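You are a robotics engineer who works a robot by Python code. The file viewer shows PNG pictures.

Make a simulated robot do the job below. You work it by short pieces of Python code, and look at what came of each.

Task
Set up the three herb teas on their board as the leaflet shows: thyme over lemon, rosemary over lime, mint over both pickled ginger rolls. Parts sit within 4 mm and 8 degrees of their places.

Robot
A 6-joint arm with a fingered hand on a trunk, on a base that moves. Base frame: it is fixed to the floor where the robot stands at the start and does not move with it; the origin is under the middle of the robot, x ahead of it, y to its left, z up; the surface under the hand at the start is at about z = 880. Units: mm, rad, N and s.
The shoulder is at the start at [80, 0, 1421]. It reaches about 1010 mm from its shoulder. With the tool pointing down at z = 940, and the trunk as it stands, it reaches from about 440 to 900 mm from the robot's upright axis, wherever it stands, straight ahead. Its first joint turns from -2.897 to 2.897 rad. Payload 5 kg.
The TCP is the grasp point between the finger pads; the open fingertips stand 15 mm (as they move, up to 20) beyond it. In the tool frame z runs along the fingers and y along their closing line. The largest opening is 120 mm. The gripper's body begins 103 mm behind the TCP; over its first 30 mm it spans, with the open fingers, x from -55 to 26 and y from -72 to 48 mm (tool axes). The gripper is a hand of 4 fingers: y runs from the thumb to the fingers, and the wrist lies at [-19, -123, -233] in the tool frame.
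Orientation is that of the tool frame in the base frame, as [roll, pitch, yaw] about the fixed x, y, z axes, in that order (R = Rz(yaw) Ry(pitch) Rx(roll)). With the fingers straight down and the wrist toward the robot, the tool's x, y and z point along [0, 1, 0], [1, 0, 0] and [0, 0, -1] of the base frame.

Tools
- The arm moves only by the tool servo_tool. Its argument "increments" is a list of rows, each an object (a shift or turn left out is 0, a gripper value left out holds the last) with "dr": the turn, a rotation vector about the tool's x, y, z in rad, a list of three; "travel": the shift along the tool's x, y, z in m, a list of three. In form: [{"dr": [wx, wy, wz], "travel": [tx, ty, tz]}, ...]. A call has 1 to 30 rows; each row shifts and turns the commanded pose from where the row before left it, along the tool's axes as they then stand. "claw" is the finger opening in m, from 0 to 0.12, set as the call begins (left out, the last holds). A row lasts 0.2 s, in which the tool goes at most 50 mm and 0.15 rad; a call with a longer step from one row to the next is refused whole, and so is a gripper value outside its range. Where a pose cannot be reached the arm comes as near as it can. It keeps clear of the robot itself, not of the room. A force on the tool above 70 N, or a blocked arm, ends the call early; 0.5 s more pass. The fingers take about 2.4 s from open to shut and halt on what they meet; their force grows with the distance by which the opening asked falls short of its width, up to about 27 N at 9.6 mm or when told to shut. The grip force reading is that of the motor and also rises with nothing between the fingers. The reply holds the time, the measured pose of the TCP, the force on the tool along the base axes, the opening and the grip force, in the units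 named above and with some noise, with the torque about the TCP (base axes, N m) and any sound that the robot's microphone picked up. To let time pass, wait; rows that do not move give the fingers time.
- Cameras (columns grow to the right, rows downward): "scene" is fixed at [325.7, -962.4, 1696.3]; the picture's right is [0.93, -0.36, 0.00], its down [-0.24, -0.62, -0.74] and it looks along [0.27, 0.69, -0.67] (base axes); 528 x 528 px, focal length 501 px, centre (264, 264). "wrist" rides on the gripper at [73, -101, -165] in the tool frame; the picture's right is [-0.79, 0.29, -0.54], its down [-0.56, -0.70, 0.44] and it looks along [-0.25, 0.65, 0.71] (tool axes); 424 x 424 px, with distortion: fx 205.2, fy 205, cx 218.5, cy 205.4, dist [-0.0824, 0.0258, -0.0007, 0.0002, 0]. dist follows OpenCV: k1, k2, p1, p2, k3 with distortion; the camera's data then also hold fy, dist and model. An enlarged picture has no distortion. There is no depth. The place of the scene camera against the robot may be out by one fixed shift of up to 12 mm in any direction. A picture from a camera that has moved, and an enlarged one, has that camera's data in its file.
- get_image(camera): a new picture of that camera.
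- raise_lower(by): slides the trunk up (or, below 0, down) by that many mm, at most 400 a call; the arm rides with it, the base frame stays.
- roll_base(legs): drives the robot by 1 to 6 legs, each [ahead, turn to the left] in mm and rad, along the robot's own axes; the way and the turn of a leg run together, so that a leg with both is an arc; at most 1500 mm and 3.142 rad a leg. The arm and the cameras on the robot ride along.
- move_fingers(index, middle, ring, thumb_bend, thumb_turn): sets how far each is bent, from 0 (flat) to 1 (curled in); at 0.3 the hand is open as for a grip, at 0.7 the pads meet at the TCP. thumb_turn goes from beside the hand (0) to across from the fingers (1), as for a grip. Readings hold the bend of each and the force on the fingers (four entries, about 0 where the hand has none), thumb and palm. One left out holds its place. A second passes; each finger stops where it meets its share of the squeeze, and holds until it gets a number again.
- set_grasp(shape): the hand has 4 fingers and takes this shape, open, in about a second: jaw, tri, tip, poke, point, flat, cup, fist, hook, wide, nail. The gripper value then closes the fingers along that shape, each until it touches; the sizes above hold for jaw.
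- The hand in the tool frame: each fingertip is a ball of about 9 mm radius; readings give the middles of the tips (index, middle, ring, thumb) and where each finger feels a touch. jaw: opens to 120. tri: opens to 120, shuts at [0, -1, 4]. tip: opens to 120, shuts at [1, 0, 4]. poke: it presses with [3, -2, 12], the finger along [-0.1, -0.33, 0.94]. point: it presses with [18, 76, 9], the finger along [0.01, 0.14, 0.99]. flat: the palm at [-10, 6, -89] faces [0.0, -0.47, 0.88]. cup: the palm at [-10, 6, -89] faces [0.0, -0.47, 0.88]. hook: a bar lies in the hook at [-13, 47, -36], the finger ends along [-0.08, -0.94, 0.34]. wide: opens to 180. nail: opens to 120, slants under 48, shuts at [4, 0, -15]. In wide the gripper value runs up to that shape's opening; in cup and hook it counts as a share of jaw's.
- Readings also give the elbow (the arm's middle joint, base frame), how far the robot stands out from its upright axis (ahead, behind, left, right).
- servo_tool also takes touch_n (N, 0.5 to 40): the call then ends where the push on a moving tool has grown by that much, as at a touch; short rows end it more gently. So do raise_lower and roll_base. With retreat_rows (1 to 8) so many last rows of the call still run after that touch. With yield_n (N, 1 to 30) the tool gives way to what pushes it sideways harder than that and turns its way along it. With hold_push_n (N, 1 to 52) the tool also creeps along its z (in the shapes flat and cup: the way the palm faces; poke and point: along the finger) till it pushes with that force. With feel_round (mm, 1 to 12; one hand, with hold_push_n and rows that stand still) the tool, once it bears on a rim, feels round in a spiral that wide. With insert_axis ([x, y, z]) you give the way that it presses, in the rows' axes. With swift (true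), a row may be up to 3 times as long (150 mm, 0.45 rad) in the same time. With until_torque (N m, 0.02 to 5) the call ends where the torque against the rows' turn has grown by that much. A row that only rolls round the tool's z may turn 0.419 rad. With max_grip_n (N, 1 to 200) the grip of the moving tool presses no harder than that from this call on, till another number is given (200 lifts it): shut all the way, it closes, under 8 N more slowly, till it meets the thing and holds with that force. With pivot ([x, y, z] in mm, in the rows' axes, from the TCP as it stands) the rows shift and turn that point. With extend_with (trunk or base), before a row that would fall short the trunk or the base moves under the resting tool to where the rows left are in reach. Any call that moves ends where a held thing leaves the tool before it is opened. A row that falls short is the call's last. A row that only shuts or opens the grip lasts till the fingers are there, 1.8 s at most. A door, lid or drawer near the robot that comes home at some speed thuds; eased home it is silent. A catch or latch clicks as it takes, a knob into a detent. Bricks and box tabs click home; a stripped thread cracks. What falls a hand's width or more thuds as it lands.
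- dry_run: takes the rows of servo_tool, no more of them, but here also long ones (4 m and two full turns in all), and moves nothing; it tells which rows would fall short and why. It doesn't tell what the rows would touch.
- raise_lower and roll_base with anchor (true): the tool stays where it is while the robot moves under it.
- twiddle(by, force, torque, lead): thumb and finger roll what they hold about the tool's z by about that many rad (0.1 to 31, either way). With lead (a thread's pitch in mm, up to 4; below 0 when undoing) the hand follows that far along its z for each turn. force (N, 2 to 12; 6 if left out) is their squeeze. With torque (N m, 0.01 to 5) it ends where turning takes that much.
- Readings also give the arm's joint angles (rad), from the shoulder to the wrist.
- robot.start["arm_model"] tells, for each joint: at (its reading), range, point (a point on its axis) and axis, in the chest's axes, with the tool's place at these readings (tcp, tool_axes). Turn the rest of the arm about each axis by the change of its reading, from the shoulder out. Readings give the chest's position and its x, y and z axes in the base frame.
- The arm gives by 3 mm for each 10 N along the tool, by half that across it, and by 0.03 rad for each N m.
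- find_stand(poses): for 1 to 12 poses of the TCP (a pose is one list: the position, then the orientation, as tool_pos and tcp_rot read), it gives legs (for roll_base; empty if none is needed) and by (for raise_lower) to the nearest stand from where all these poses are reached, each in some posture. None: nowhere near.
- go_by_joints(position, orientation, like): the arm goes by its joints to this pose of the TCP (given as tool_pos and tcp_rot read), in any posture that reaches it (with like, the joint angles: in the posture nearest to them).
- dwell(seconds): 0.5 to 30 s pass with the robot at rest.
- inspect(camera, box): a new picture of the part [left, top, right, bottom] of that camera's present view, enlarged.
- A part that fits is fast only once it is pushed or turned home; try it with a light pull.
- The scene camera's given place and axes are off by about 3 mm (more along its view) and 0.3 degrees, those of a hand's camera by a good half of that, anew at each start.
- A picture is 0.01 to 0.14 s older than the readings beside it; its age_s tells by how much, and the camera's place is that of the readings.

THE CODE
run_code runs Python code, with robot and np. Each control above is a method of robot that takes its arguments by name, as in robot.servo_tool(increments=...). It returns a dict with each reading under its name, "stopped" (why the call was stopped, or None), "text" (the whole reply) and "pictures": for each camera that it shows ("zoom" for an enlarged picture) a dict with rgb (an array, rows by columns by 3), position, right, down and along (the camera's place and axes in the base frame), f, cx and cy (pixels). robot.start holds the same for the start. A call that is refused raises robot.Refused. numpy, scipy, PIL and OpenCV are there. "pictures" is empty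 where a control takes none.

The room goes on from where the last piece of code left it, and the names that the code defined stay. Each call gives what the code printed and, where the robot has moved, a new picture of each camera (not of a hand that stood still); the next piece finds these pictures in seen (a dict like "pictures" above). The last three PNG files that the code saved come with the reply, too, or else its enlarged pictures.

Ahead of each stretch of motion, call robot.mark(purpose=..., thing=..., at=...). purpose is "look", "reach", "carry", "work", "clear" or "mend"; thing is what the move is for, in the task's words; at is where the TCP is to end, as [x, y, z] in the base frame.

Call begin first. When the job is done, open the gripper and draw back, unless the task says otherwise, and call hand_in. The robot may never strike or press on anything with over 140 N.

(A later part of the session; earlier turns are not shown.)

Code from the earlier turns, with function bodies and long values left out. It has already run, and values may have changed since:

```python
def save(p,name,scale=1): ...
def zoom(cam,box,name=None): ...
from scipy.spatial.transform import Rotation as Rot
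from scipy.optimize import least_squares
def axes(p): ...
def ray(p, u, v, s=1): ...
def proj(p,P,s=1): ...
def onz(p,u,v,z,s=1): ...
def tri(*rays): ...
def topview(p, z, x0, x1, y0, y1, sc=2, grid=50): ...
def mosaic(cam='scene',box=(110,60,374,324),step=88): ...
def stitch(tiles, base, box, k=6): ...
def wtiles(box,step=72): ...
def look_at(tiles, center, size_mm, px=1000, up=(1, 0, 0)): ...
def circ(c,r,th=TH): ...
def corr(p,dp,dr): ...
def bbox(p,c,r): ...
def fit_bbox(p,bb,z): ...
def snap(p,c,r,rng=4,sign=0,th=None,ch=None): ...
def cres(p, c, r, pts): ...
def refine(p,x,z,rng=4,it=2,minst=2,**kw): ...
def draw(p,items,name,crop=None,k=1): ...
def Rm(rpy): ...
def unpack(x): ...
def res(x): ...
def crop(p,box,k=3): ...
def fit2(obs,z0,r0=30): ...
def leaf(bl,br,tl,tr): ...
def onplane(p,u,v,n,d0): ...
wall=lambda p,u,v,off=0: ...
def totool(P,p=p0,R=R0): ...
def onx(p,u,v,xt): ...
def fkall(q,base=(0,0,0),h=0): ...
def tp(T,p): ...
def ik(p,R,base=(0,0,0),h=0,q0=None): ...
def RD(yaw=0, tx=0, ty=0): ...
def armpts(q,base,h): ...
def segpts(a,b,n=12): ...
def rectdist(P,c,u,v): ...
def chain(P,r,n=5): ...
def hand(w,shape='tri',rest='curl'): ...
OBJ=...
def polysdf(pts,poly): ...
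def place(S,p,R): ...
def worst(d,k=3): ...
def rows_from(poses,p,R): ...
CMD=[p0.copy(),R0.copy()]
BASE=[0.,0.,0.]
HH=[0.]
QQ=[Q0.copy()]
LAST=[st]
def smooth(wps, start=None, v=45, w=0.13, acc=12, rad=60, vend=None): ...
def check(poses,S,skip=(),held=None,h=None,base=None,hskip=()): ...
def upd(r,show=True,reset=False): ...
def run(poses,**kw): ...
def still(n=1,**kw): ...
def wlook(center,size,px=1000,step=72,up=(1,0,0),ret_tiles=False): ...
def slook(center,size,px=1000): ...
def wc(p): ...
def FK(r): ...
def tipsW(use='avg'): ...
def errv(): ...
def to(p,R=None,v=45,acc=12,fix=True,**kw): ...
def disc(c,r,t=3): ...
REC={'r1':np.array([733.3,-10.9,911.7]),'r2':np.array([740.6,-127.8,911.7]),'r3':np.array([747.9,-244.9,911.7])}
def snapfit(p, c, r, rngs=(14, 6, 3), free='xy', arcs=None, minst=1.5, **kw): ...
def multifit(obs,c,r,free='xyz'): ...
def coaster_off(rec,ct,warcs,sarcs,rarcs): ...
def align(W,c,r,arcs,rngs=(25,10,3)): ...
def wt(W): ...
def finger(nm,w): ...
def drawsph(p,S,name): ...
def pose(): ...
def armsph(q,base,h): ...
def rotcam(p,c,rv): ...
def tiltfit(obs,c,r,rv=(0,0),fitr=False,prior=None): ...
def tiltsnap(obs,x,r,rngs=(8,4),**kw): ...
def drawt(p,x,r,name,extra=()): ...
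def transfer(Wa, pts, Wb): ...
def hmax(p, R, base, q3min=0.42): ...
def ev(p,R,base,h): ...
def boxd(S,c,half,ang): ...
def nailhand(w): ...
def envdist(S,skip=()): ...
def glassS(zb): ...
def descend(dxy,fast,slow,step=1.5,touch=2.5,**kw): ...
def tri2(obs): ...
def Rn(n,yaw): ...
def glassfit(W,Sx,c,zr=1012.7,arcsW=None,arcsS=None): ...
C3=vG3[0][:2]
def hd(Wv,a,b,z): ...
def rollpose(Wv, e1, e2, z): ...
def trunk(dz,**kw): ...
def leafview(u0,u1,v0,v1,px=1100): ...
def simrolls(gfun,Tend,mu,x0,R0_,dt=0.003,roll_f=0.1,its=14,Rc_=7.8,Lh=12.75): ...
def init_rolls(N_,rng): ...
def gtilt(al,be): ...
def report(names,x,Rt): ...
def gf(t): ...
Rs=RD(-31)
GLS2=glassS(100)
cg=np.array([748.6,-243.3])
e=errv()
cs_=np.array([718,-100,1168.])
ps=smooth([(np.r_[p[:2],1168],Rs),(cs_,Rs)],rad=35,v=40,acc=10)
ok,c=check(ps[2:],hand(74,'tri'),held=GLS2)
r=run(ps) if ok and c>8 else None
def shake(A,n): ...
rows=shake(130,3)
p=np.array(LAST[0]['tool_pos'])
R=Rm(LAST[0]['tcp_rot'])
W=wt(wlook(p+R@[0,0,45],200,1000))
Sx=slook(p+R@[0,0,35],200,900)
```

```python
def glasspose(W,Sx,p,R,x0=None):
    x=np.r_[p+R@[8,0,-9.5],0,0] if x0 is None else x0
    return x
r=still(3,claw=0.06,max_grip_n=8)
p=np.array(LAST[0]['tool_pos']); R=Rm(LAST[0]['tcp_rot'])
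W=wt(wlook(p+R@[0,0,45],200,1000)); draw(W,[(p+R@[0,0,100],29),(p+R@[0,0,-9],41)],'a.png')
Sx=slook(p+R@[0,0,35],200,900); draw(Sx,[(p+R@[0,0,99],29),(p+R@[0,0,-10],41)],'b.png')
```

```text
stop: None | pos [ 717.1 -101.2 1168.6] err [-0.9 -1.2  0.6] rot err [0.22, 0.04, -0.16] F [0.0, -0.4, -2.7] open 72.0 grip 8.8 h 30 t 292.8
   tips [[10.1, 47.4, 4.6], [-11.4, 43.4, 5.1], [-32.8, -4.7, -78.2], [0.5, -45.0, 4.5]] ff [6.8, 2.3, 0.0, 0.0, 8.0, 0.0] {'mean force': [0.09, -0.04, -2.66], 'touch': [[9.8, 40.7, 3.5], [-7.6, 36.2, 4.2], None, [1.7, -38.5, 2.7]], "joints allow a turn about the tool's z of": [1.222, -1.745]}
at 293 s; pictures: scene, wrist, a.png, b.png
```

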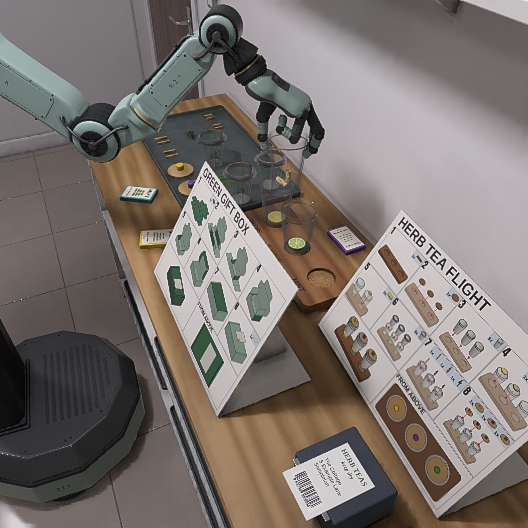

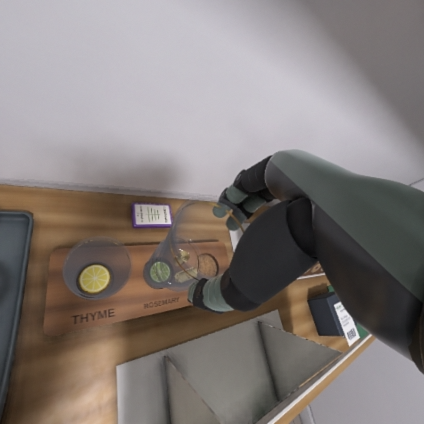

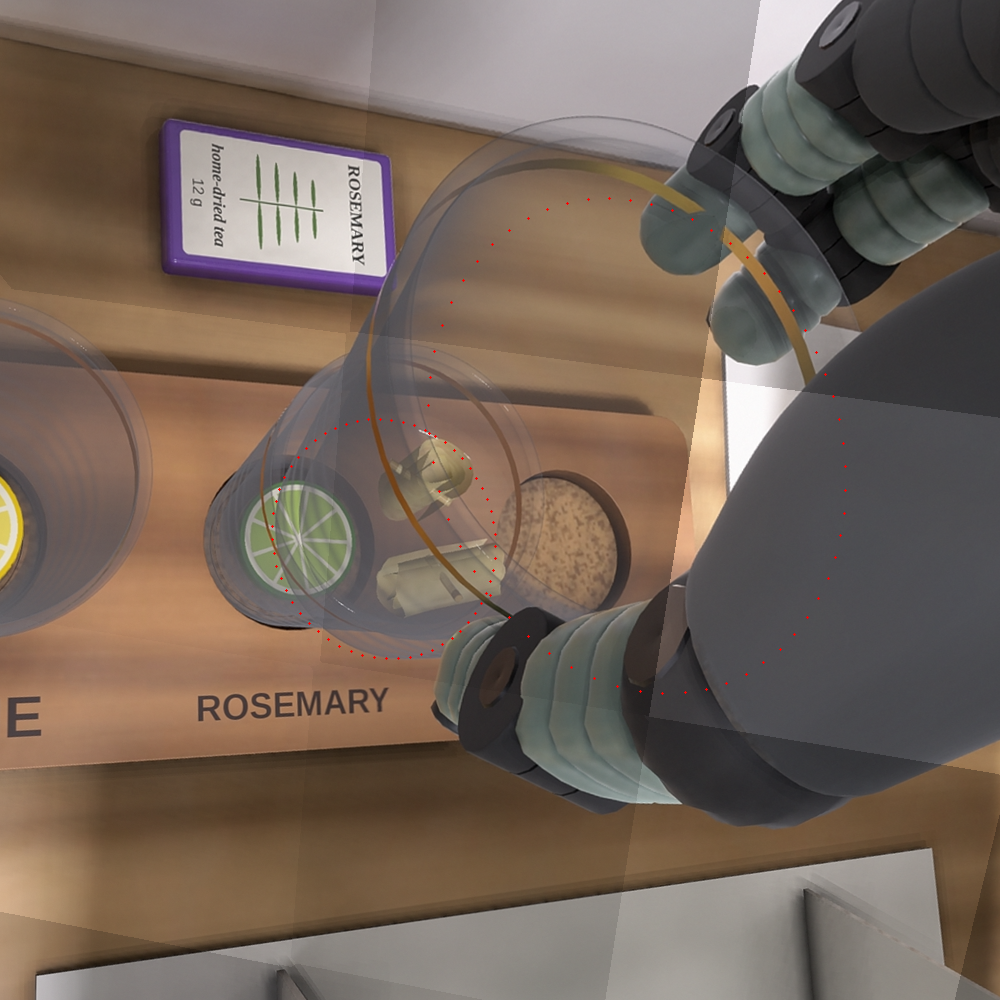

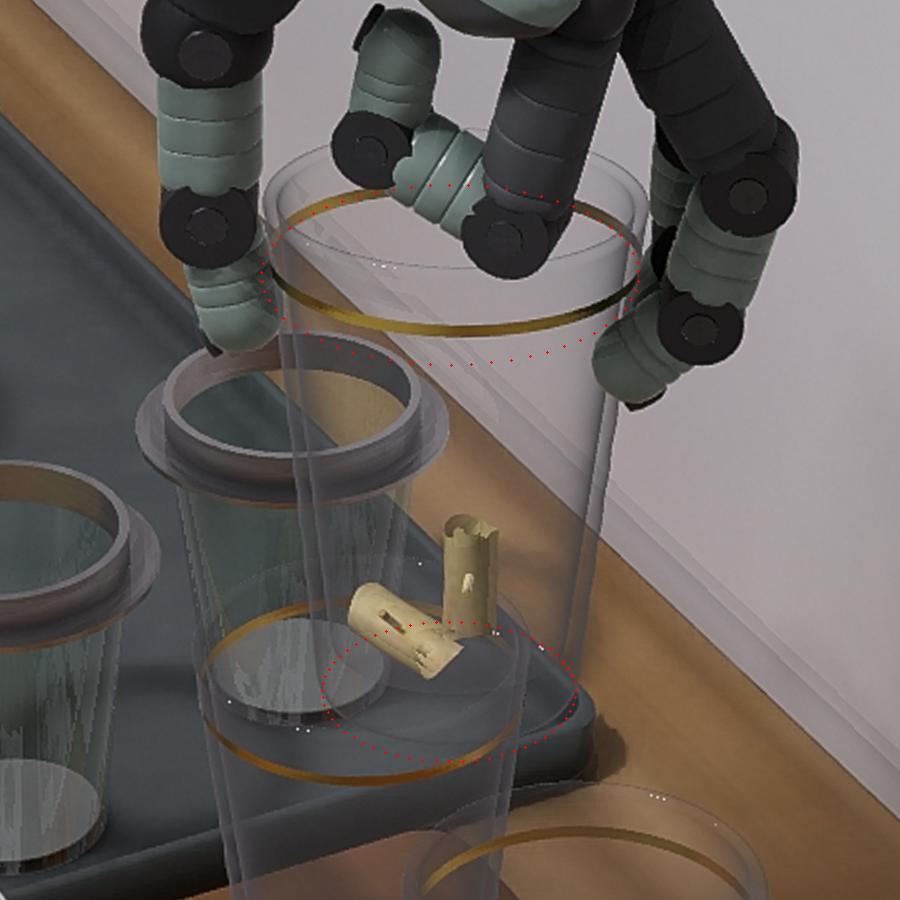

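```python
robot.mark(purpose='mend',thing='standing ginger roll in the MINT glass',at=cs_.tolist())
r=robot.servo_tool(increments=shake(130,2),swift=True,max_grip_n=9); upd(r)
p=np.array(LAST[0]['tool_pos']); R=Rm(LAST[0]['tcp_rot'])
W=wt(wlook(p+R@[0,0,45],200,1000)); draw(W,[(p+R@[0,0,100],29),(p+R@[0,0,-9],41)],'a.png')
Sx=slook(p+R@[0,0,35],200,900); draw(Sx,[(p+R@[0,0,99],29),(p+R@[0,0,-10],41)],'b.png')
```

```text
stop: None | pos [ 722.7  -96.7 1162.7] err [ 4.7  3.3 -5.3] rot err [0.22, 0.04, -0.16] F [-0.3, 0.1, -3.2] open 71.4 grip 8.7 h 31 t 296.5
   tips [[10.3, 46.2, 5.3], [-11.4, 43.4, 5.1], [-32.8, -4.7, -78.2], [0.3, -46.2, 3.5]] ff [6.9, 1.2, 0.0, 0.0, 8.0, 0.0] {'touch': [[10.1, 40.5, 4.2], [-8.1, 36.2, 4.0], None, [0.4, -38.1, 2.7]], "joints allow a turn about the tool's z of": [1.396, -1.745]}
at 297 s; pictures: scene, wrist, a.png, b.png
```

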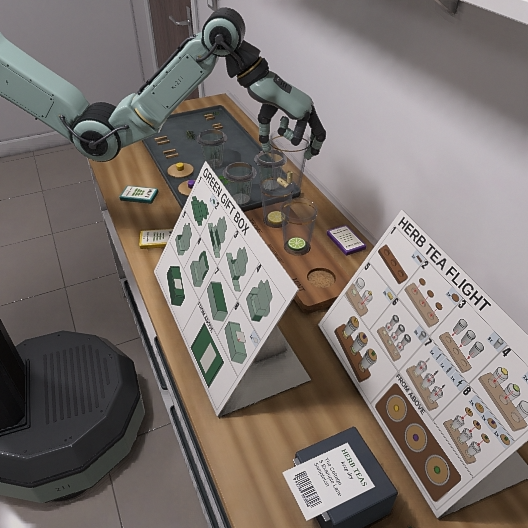

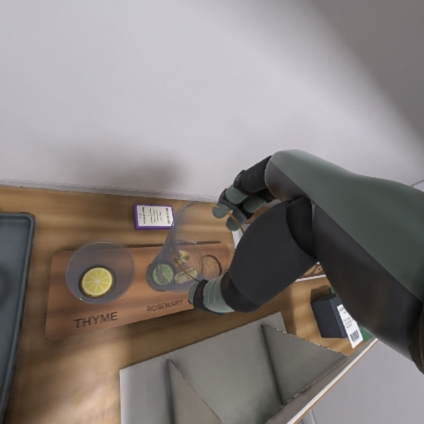

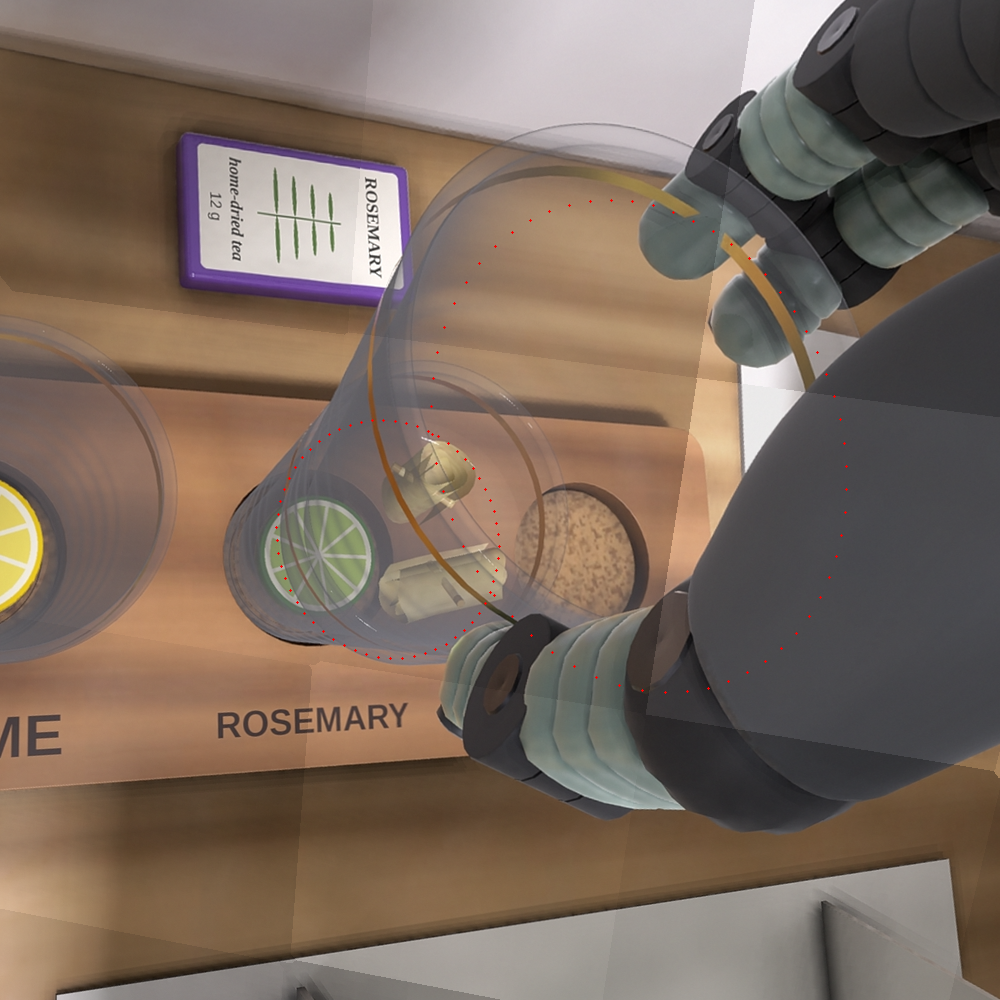

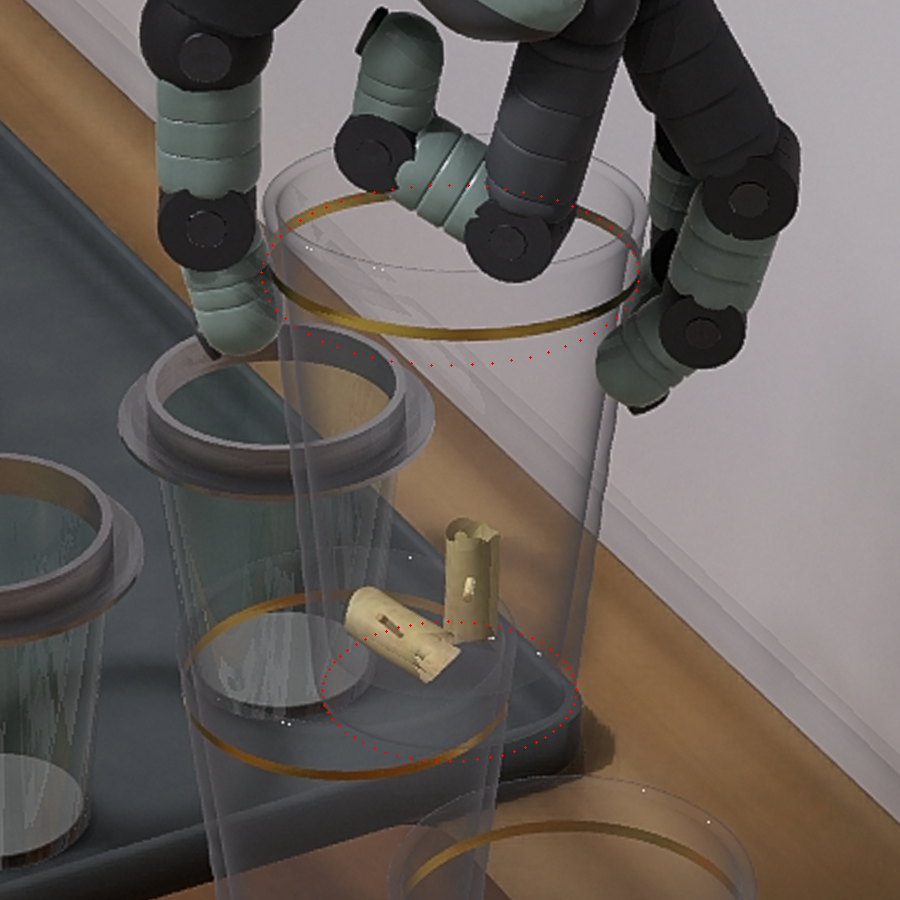

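```python
print(robot.start['arm_model'])
def dq(c,R,d):
    q=QQ[0].copy(); qa,ea=ik(c-d/2,R,BASE,HH[0],q); qb,eb=ik(c+d/2,R,BASE,HH[0],qa); return (qb-qa).round(2).tolist(),round(max(ea,eb),1),qa.round(2).tolist()
print(dq(cs_,Rs,130*Rs[:,1]))
for c in ([718,-100,1168],[700,-40,1168],[690,0,1168]):
    c=np.array(c,float); hdg=np.degrees(np.arctan2(c[1]-200,c[0]-80))+90
    for y in (hdg,hdg-15,hdg-30):
        R=RD(y); d=130*np.array([np.cos(np.radians(hdg)),np.sin(np.radians(hdg)),0]); print(c,round(y),dq(c,R,d),ev(c-d/2,R,BASE,HH[0]))
```

```text
{'at': [-0.32777, 0.71367, 0.0, 1.84708, -0.20857, -1.93365, 0.19024], 'range': [[-2.86234, 2.86234], [-1.15192, 2.16421], [0.0, 0.0], [0.03491, 2.56563], [-2.86234, 2.86234], [-2.00713, 2.00713], [-3.00197, 3.00197]], 'point': [[79.8, -0.1, 105.1], [79.9, -0.1, 0.1], [155.5, 25.7, -92.2], [359.9, 95.2, -282.3], [447.0, 124.8, -212.6], [567.0, 165.6, -19.4], [609.2, 165.6, -75.3]], 'axis': [[0.0001, 0.0001, -1.0], [0.322, -0.9467, 0.0], [0.0, 0.0, 0.0], [0.322, -0.9467, 0.0], [0.5194, 0.1766, 0.8361], [0.1512, -0.982, 0.1135], [0.6019, 0.0003, -0.7986]], 'slides': [False, False, False, False, False, False, False], 'tcp': [690.0, 185.1, -252.4], 'tool_axes': [[-0.0002, 1.0, 0.0003], [1.0, 0.0002, 0.0001], [0.0001, 0.0003, -1.0]]}
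([0.02, 0.26, 0.0, -0.56, 0.01, 0.3, 0.0], np.float64(0.0), [0.41, 0.66, 0.0, 1.83, -0.06, -1.85, 0.06])
[ 718. -100. 1168.] 65 ([-0.17, -0.19, 0.0, 0.42, 0.04, -0.08, 0.28], np.float64(0.0), [0.67, 1.38, 0.0, 0.27, 0.64, -1.79, -1.73]) 0.27/-1.79/153
[ 718. -100. 1168.] 50 ([-0.18, -0.09, 0.0, 0.18, -0.02, 0.03, 0.2], np.float64(0.0), [0.68, 1.14, 0.0, 0.79, 0.68, -1.86, -1.35]) 0.79/-1.86/150
[ 718. -100. 1168.] 35 ([-0.19, -0.06, 0.0, 0.14, -0.06, 0.03, 0.18], np.float64(0.0), [0.68, 1.02, 0.0, 1.04, 0.64, -1.82, -1.07]) 1.04/-1.82/135
[ 700.  -40. 1168.] 69 ([-0.18, -0.11, 0.0, 0.25, 0.02, 0.0, 0.23], np.float64(8.9), [0.61, 1.14, 0.0, 0.78, 0.7, -2.01, -1.56]) X
[ 700.  -40. 1168.] 54 ([-0.19, -0.07, 0.0, 0.14, -0.03, 0.05, 0.19], np.float64(0.0), [0.62, 1.0, 0.0, 1.08, 0.72, -1.99, -1.26]) 1.08/-1.99/122
[ 700.  -40. 1168.] 39 ([-0.2, -0.06, 0.0, 0.12, -0.06, 0.04, 0.18], np.float64(0.0), [0.63, 0.92, 0.0, 1.27, 0.67, -1.92, -1.01]) 1.27/-1.92/116
[ 690.    0. 1168.] 72 ([-0.19, -0.15, 0.0, 0.33, 0.03, 0.0, 0.26], np.float64(29.9), [0.56, 1.12, 0.0, 0.79, 0.71, -2.01, -1.55]) X
[ 690.    0. 1168.] 57 ([-0.2, -0.07, 0.0, 0.16, -0.04, 0.02, 0.2], np.float64(12.1), [0.58, 0.95, 0.0, 1.18, 0.74, -2.01, -1.22]) X
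[ 690.    0. 1168.] 42 ([-0.21, -0.05, 0.0, 0.11, -0.07, 0.05, 0.18], np.float64(0.0), [0.58, 0.87, 0.0, 1.38, 0.69, -1.98, -0.97]) 1.38/-1.98/107
at 297 s; pictures: none, as the robot has not moved
```

```python
Rs2=RD(50); c2_=np.array([712,-92,1170.]); ax=np.array([80.0,200.4,0])
ps=smooth([(c2_,Rs2)],v=45,acc=15)
ok,c=check(ps,hand(74,'tri'),held=GLS2)
def swing(a):
    Q_=Rot.from_euler('z',a).as_matrix(); return (ax+Q_@(c2_-ax),Q_@Rs2)
sw=[swing(a) for a in (0.095,-0.095,0.095,-0.095,0.095,-0.095,0)]
ok2,c2=check([ps[-1]]+sw,hand(74,'tri'),held=GLS2)
if ok and ok2 and min(c,c2)>15:
    r=run(ps)
    if not r['stopped'] and r['finger forces'][4]>6:
        r=run(sw,swift=True)
    p=np.array(LAST[0]['tool_pos']); R=Rm(LAST[0]['tcp_rot'])
    W=wt(wlook(p+R@[0,0,70],140,1000)); draw(W,[(p+R@[0,0,100],29),(p+R@[0,0,-9],41)],'a.png')
    Sx=slook(p+R@[0,0,35],200,900); draw(Sx,[(p+R@[0,0,99],29),(p+R@[0,0,-10],41)],'b.png')
```

```text
rows 14 ikerr 0.0 q3min 0.98 q5max 1.89 dq 0.12 [('held-G2', 38.9), ('held-G1', 47.2), ('shelf', 52.3), ('arm-shelf', 60.1)]
rows 8 ikerr 0.0 q3min 0.98 q5max 1.89 dq 1.29 [('held-G1', 40.9), ('held-G2', 41.0), ('shelf', 47.0), ('arm-shelf', 54.9)]
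stop: None | pos [ 711.   -91.7 1169.5] err [-1.   0.3 -0.5] rot err [-0.05, -0.03, 0.09] F [-0.6, 0.6, -3.1] open 70.3 grip 9.0 h 31 t 300.6
   tips [[11.1, 46.0, 3.7], [-11.4, 43.4, 5.1], [-32.8, -4.7, -78.2], [0.3, -46.2, 3.5]] ff [6.9, 0.8, 0.0, 0.0, 7.8, 0.1] {'touch': [[10.1, 40.1, 3.6], [-7.1, 35.0, 3.5], None, [1.4, -38.5, 2.5]], "joints allow a turn about the tool's z of": [2.618, -0.349]}
stop: None | pos [ 715.5  -84.4 1172.8] err [3.5 7.6 2.8] rot err [-0.03, 0.1, 0.09] F [1.3, 1.6, -3.3] open 70.2 grip 8.5 h 31 t 302.6
   tips [[10.8, 46.3, 4.7], [-11.0, 41.8, 4.2], [-32.8, -4.7, -78.2], [0.3, -46.2, 3.5]] ff [6.8, 1.3, 0.0, 0.1, 7.4, 0.0] {'touch': [[10.8, 39.8, 3.8], [-8.0, 34.2, 3.4], None, [3.3, -38.6, 3.7]], "joints allow a turn about the tool's z of": [2.618, -0.524]}
at 303 s; pictures: scene, wrist, a.png, b.png
```

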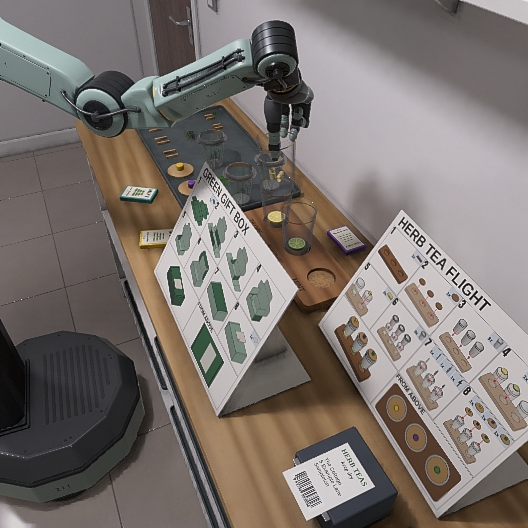

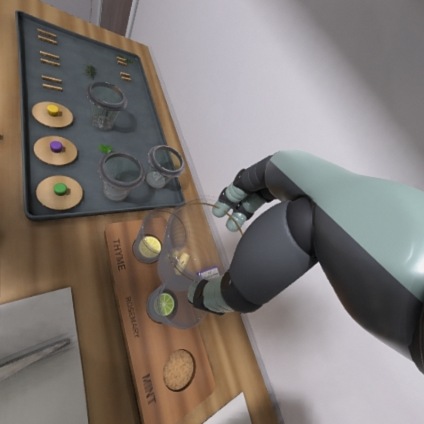

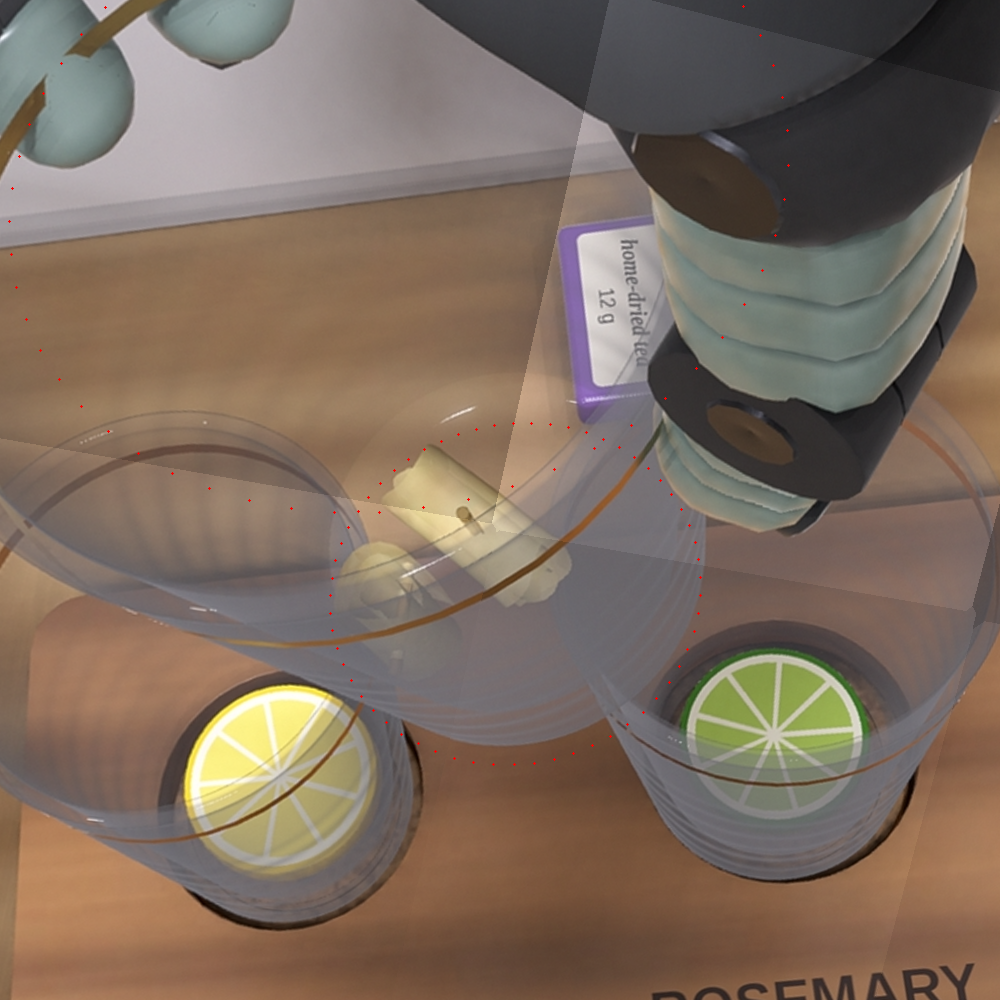

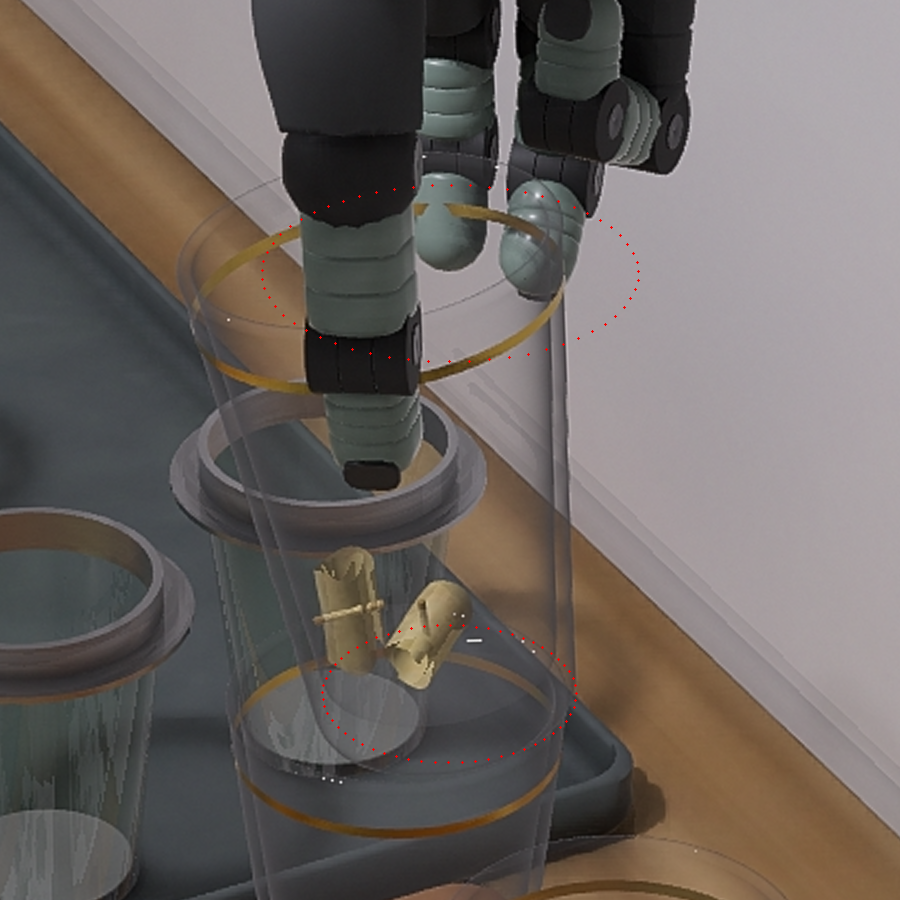

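```python
def fitglass(W,Sx,ptsW,ptsS,x0):
    # ring (R41, origin), rim (R42, 13 up), foot (R29, 109 down); points: lists of (kind,u,v)
    spec={'r':(0,41),'t':(13,42),'b':(-108.5,28.5)}
    def f(x):
        o=[]
        for p,pts in ((W,ptsW),(Sx,ptsS)):
            q=rotcam(p,x[:3],x[3:5])
            for k,(dz,rr) in spec.items():
                P_=np.array([u[1:] for u in pts if u[0]==k],float)
                if len(P_): o.append(cres(q,x[:3]+[0,0,dz],rr,P_))
        return np.concatenate(o)
    s=least_squares(f,x0,loss='soft_l1',x_scale=[1,1,1,.02,.02]); return s.x,s.fun.round(1)
pW=[('r',220,638),('r',300,644),('r',400,628),('r',500,588),('r',600,508),('r',655,437),('r',10,140),('r',100,35),('r',140,3),('b',505,745),('b',600,722),('b',420,727),('b',690,620)]
pS=[('r',200,293),('r',240,255),('r',290,230),('r',460,210),('r',510,218),('r',562,275),('r',520,337),('r',450,372),('r',290,388),('r',230,372),('t',177,275),('t',215,210),('t',440,157)]
x0=np.r_[p+R@[13,0,-9],0,0]
x,res=fitglass(W,Sx,pW,pS,x0); print(x[:3],np.degrees(x[3:]).round(1),res)
axg=Rot.from_rotvec([x[3],x[4],0]).as_matrix()[:,2]
print('ring in tool',totool(x[:3],p,R),'axis(up) in tool',(R.T@axg).round(3).tolist(),'foot in tool',totool(x[:3]-109*axg,p,R))
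drawt(Sx,x,41,'b.png',[(x[:3]-109*axg,0)])
```

```text
[ 706.   -76.3 1177.5] [-4.  -7.1] [  1.5   0.8   0.7  -1.4   0.1   0.3  -0.   -1.   -2.8   3.   -0.3  -0.3  -6.7 -13.7  -5.1  -1.   11.6  13.3  17.3  -1.8  -9.3 -15.7 -19.5 -21.2  -7.3  12.3]
ring in tool [12.5  0.1 -4.6] axis(up) in tool [0.14, -0.028, -0.99] foot in tool [ -2.8   3.2 103.2]
at 303 s; pictures: b.png
```

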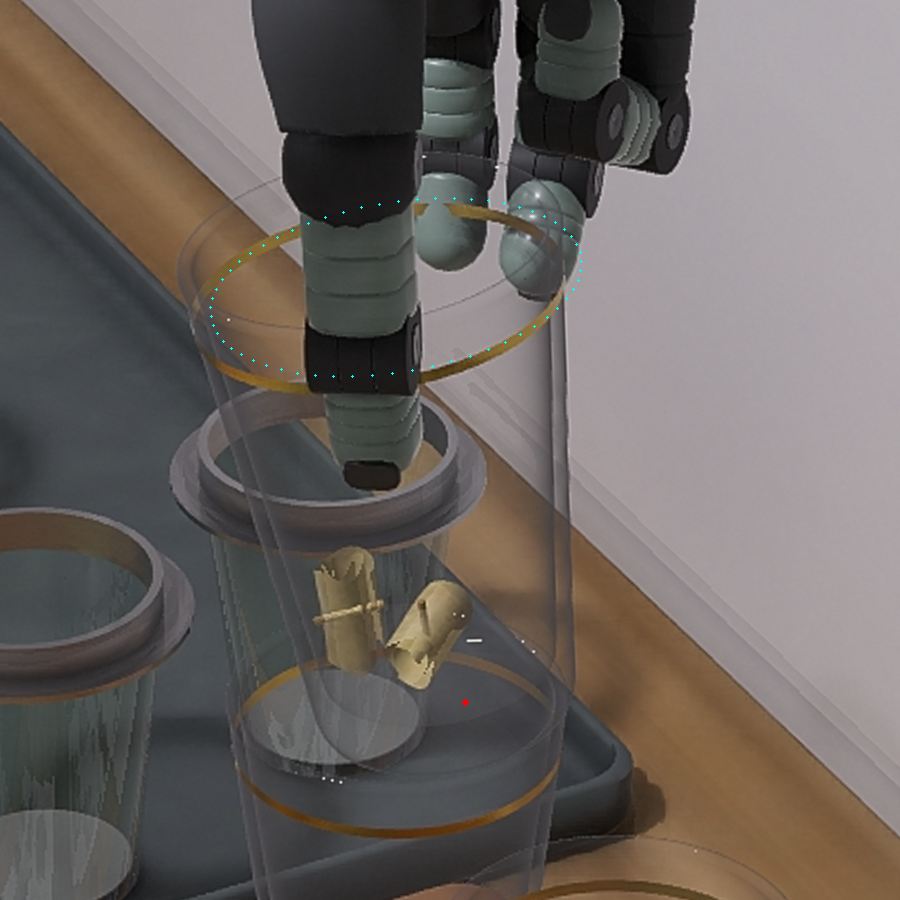

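```python
xw,res=fitglass(W,Sx,pW,[],x0); axw=Rot.from_rotvec([xw[3],xw[4],0]).as_matrix()[:,2]
print(res,'ring',totool(xw[:3],p,R),'axis',(R.T@axw).round(3).tolist(),'foot',totool(xw[:3]-109*axw,p,R))
xs,res=fitglass(W,Sx,[],pS+[('b',330,730),('b',440,778),('b',572,680)],x0); axs=Rot.from_rotvec([xs[3],xs[4],0]).as_matrix()[:,2]
print(res,'ring',totool(xs[:3],p,R),'axis',(R.T@axs).round(3).tolist(),'foot',totool(xs[:3]-109*axs,p,R))
def upright(yaw,axt):
    R0_=RD(yaw); a=R0_@axt; v=np.cross(a,[0,0,1.]); return Rot.from_rotvec(v/np.linalg.norm(v)*np.arcsin(np.linalg.norm(v))).as_matrix()@R0_
axt=R.T@axw; foot=totool(xw[:3]-109*axw,p,R)
for y in (-30,-15,-5,0):
    Ru=upright(y,axt); pt=np.array([748.4,-243.5,903])-Ru@foot
    print(y,pt,ev(pt,Ru,BASE,HH[0]),worst(envdist(place(hand(100,'tri'),pt,Ru)),2))
```

```text
[ 0.5 -0.1 -0.  -1.9  0.1  0.7  0.2  0.5 -0.8  0.6  0.7 -5.5 -1.2] ring [12.4 -0.2 -5.4] axis [0.147, -0.024, -0.989] foot [ -3.6   2.4 102.4]
[-1.4 -1.3 -0.8  3.5  0.8  0.9 -0.9 -1.3  1.2  0.9  0.4 -2.3  4.8  2.1 -0.4 -0.9] ring [15.3 -4.8 -4.1] axis [0.141, -0.05, -0.989] foot [ -0.    0.6 103.7]
-30 [ 742.7 -253.5 1004.9] 0.72/-1.07/40 [('herb', 23.3), ('gift', 46.3)]
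-15 [ 745.5 -254.6 1004.9] 0.22/-0.93/45 [('herb', 33.5), ('gift', 48.5)]
-5 [ 747.4 -255.  1004.9] X [('herb', 32.1), ('gift', 53.3)]
0 [ 748.4 -255.  1004.9] X [('herb', 32.0), ('gift', 56.6)]
at 303 s; pictures: none, as the robot has not moved
```

```python
foot=np.array([-2.8,2.4,103]); Ru=upright(-30,np.array([0.11,-0.025,-0.9936]))
pt=np.array([748.4,-243.5,930])-Ru@foot
HG=np.c_[GLS2[:,:3]+np.c_[12.4-0.147*(GLS2[:,2]+5),0*GLS2[:,2],0*GLS2[:,2]+3],GLS2[:,3]]
ps=smooth([(np.r_[pt[:2],1168],Ru),(pt,Ru)],rad=40,v=42,acc=12)
ok,c=check(ps,hand(74,'tri'),held=HG)
if ok and c>5:
    robot.mark(purpose='mend',thing='MINT glass back into its recess',at=(pt-[0,0,26]).round().tolist())
    r=run(ps,max_grip_n=8)
    p=np.array(LAST[0]['tool_pos']); R=Rm(LAST[0]['tcp_rot'])
    W=wt(wlook(p+R@[0,0,55],180,1000)); draw(W,[(p+R@foot,28.5),(REC['r3'],32.4)],'a.png')
    Sx=slook(p+R@[0,0,55],200,900); draw(Sx,[(p+R@foot,28.5),(REC['r3'],32.4)],'b.png')
```

```text
rows 18 ikerr 0.0 q3min 0.82 q5max 1.88 dq 0.11 [('held-board', 15.5), ('herb', 31.6), ('held-G2', 33.5), ('held-G1', 45.9)]
stop: None | pos [ 743.3 -250.5 1030.5] err [-1.   0.5 -2.2] rot err [-0.2, 0.02, -0.11] F [0.4, -1.0, -3.0] open 69.4 grip 8.0 h 31 t 306.8
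   tips [[11.5, 46.6, 5.2], [-11.0, 41.8, 4.2], [-32.8, -4.7, -78.2], [-0.7, -45.8, 3.2]] ff [6.4, 0.9, 0.1, 0.0, 6.8, 0.0] {'touch': [[11.1, 39.9, 4.0], [-8.3, 34.0, 4.4], None, [3.5, -38.7, 2.4]], "joints allow a turn about the tool's z of": [1.047, -0.349]}
at 307 s; pictures: scene, wrist, a.png, b.png
```

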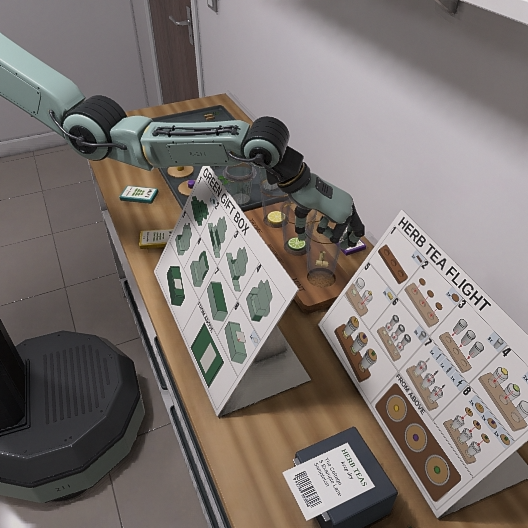

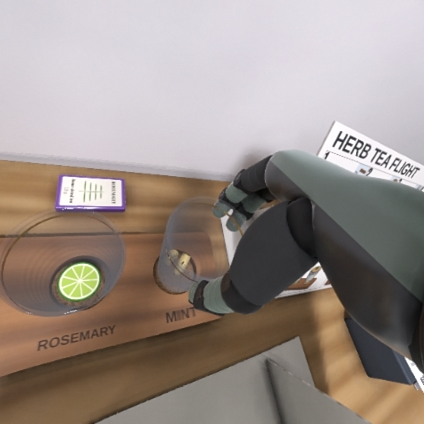

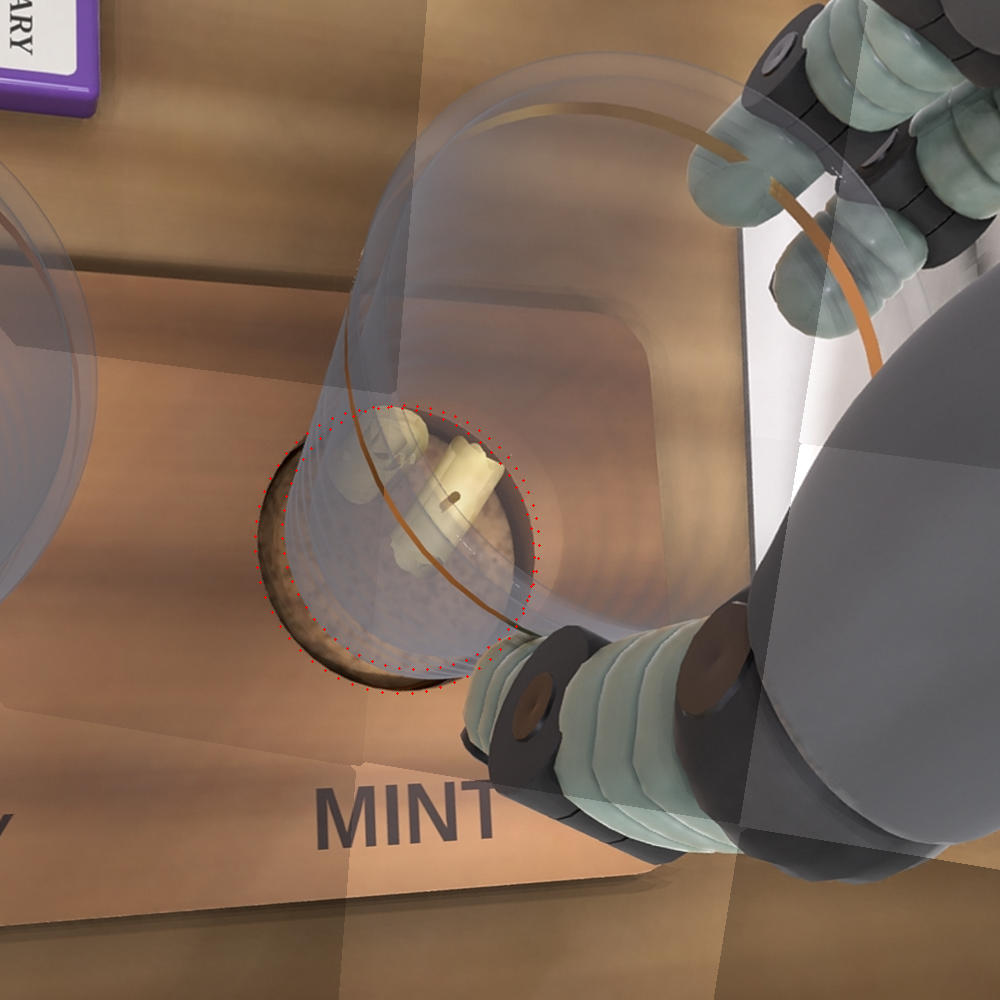

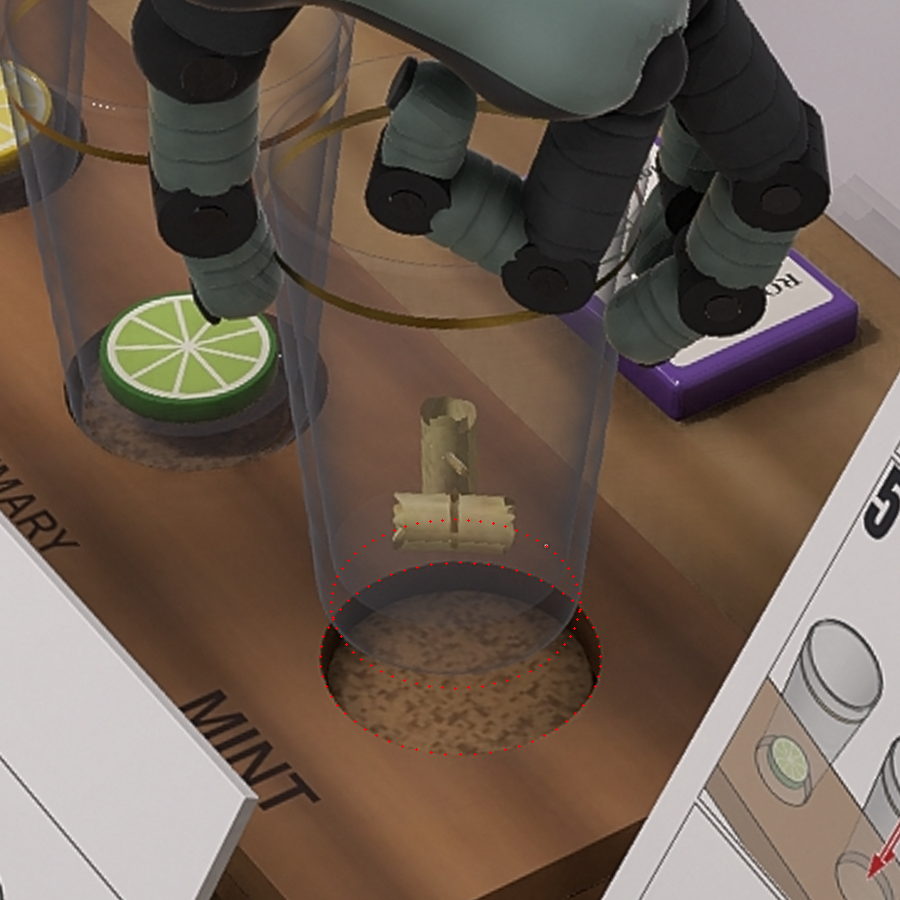

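```python
r=descend([2.0,-0.6],20,12)
c3=REC['r3']; Sx=slook([*c3[:2],960],200,900)
draw(Sx,[(c3,32.4),(c3+[0,0,-8+109],41),(c3+[0,0,-8+122],42)],'b.png')
```

```text
stop: stopped in row 12: the force on the tool changed by as much as was asked; the commanded pose now lies on the row's line, as far along as the tool got | pos [ 744.2 -253.3 1004.6] err [0. 0. 0.] rot err [0.0, 0.0, 0.0] F [-0.1, 0.1, -1.9] open 69.6 grip 8.1 h 31 t 309.7
   tips [[11.5, 46.6, 5.2], [-11.0, 40.5, 5.2], [-32.8, -4.7, -78.2], [-0.7, -45.8, 3.2]] ff [6.1, 1.0, 0.0, 0.0, 6.7, 0.1] {'touch': [[11.4, 40.2, 3.8], [-7.9, 35.0, 5.2], None, [3.0, -39.2, 2.7]], "joints allow a turn about the tool's z of": [0.873, -0.349], 'stopped in row 12': "the force on the tool changed by as much as was asked; the commanded pose now lies on the row's line, as far along as the tool got"}
at 310 s; pictures: scene, wrist, b.png
```

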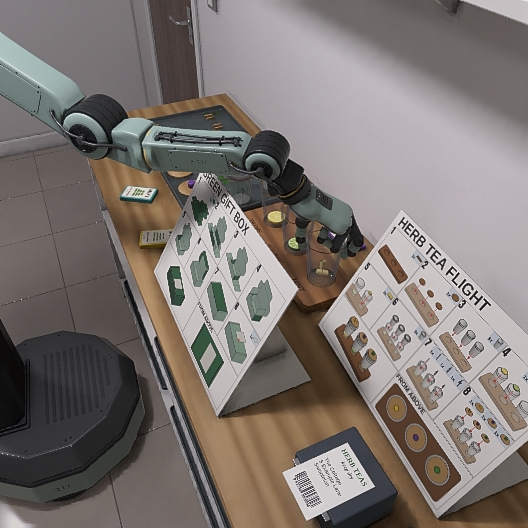

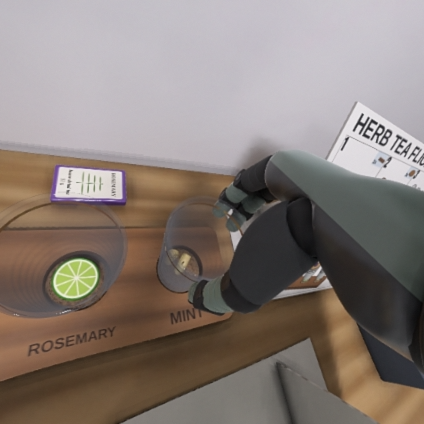

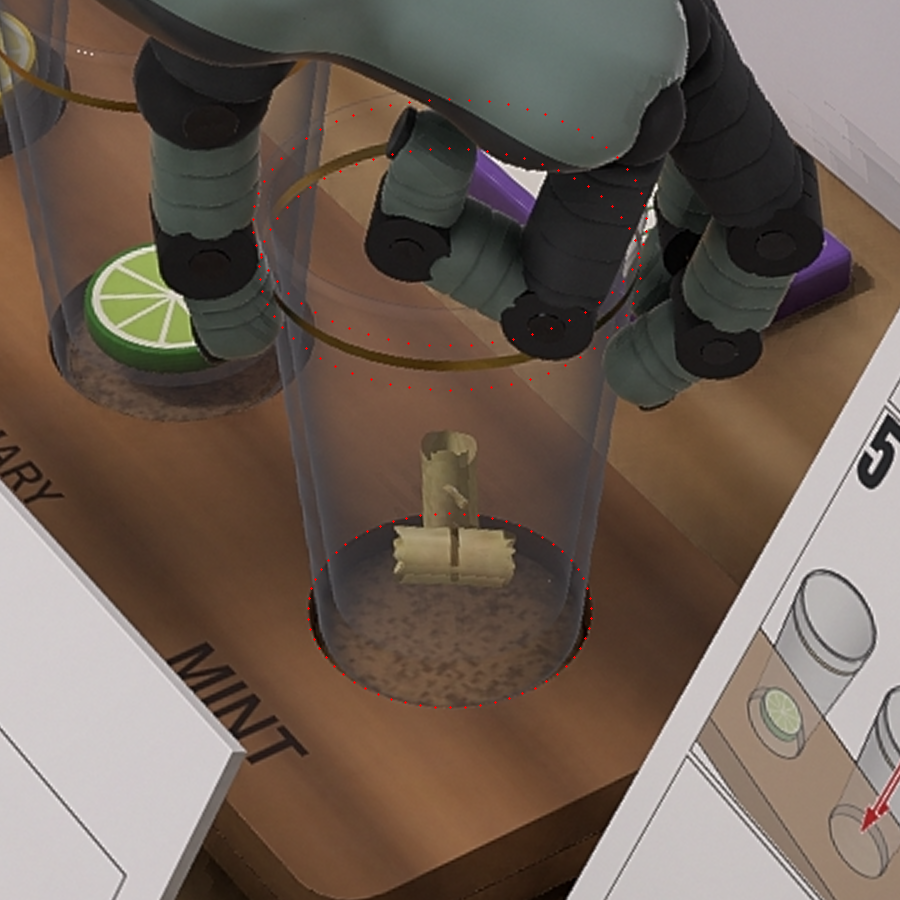

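```python
p=CMD[0].copy(); R=CMD[1].copy(); d=-3.5*RD(-30)[:,0]+[0,0,-1.2]
run([(p+d*.5,R),(p+d,R)])
r=still(1,claw=0.106)
OBJ['G3']=['g',748.3,-243.7,904.5]
Sx=slook([*c3[:2],960],200,900); draw(Sx,[(c3,32.4),(c3+[0,0,-8+109],41),(c3+[0,0,-8+122],42)],'c.png')
print(snapfit(Sx,[*c3[:2],1012.7],41,rngs=(14,8),arcs=[(200,270)])[::2])
W=wt(wlook(np.r_[C3,925],90,900)); save(W,'a.png')
Sx=slook([*C3,930],110,900); save(Sx,'b.png')
```

```text
stop: None | pos [ 744.4 -255.5 1003.7] err [1.9 0.8 0.3] rot err [0.0, 0.0, 0.0] F [1.4, -0.2, -2.6] open 69.9 grip 7.9 h 31 t 310.4
   tips [[11.5, 46.6, 5.2], [-11.0, 40.5, 5.2], [-32.8, -4.7, -78.2], [-0.7, -45.8, 3.2]] ff [6.2, 0.9, 0.0, 0.0, 6.8, 0.0] {'touch': [[11.8, 39.9, 3.7], [-8.3, 34.2, 3.0], None, [2.6, -39.0, 3.2]], "joints allow a turn about the tool's z of": [0.873, -0.349]}
stop: None | pos [ 744.5 -255.7 1003.5] err [2.  0.6 0.1] rot err [-0.06, -0.1, 0.04] F [0.3, -0.1, -0.6] open 106.4 grip 0.1 h 31 t 311.9
   tips [[10.7, 61.7, 4.6], [-11.3, 62.0, 5.4], [-33.2, -8.6, -65.7], [-0.2, -63.1, 3.8]] ff [0.1, 0.0, 0.1, 0.1, 0.1, 0.0] {'mean force': [-0.16, -0.29, -0.8], "joints allow a turn about the tool's z of": [0.873, -0.349]}
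(array([ 747.9, -244.6, 1012.7,   41. ]), (46, 47, 0.35))
at 312 s; pictures: scene, wrist, c.png, a.png, b.png
```

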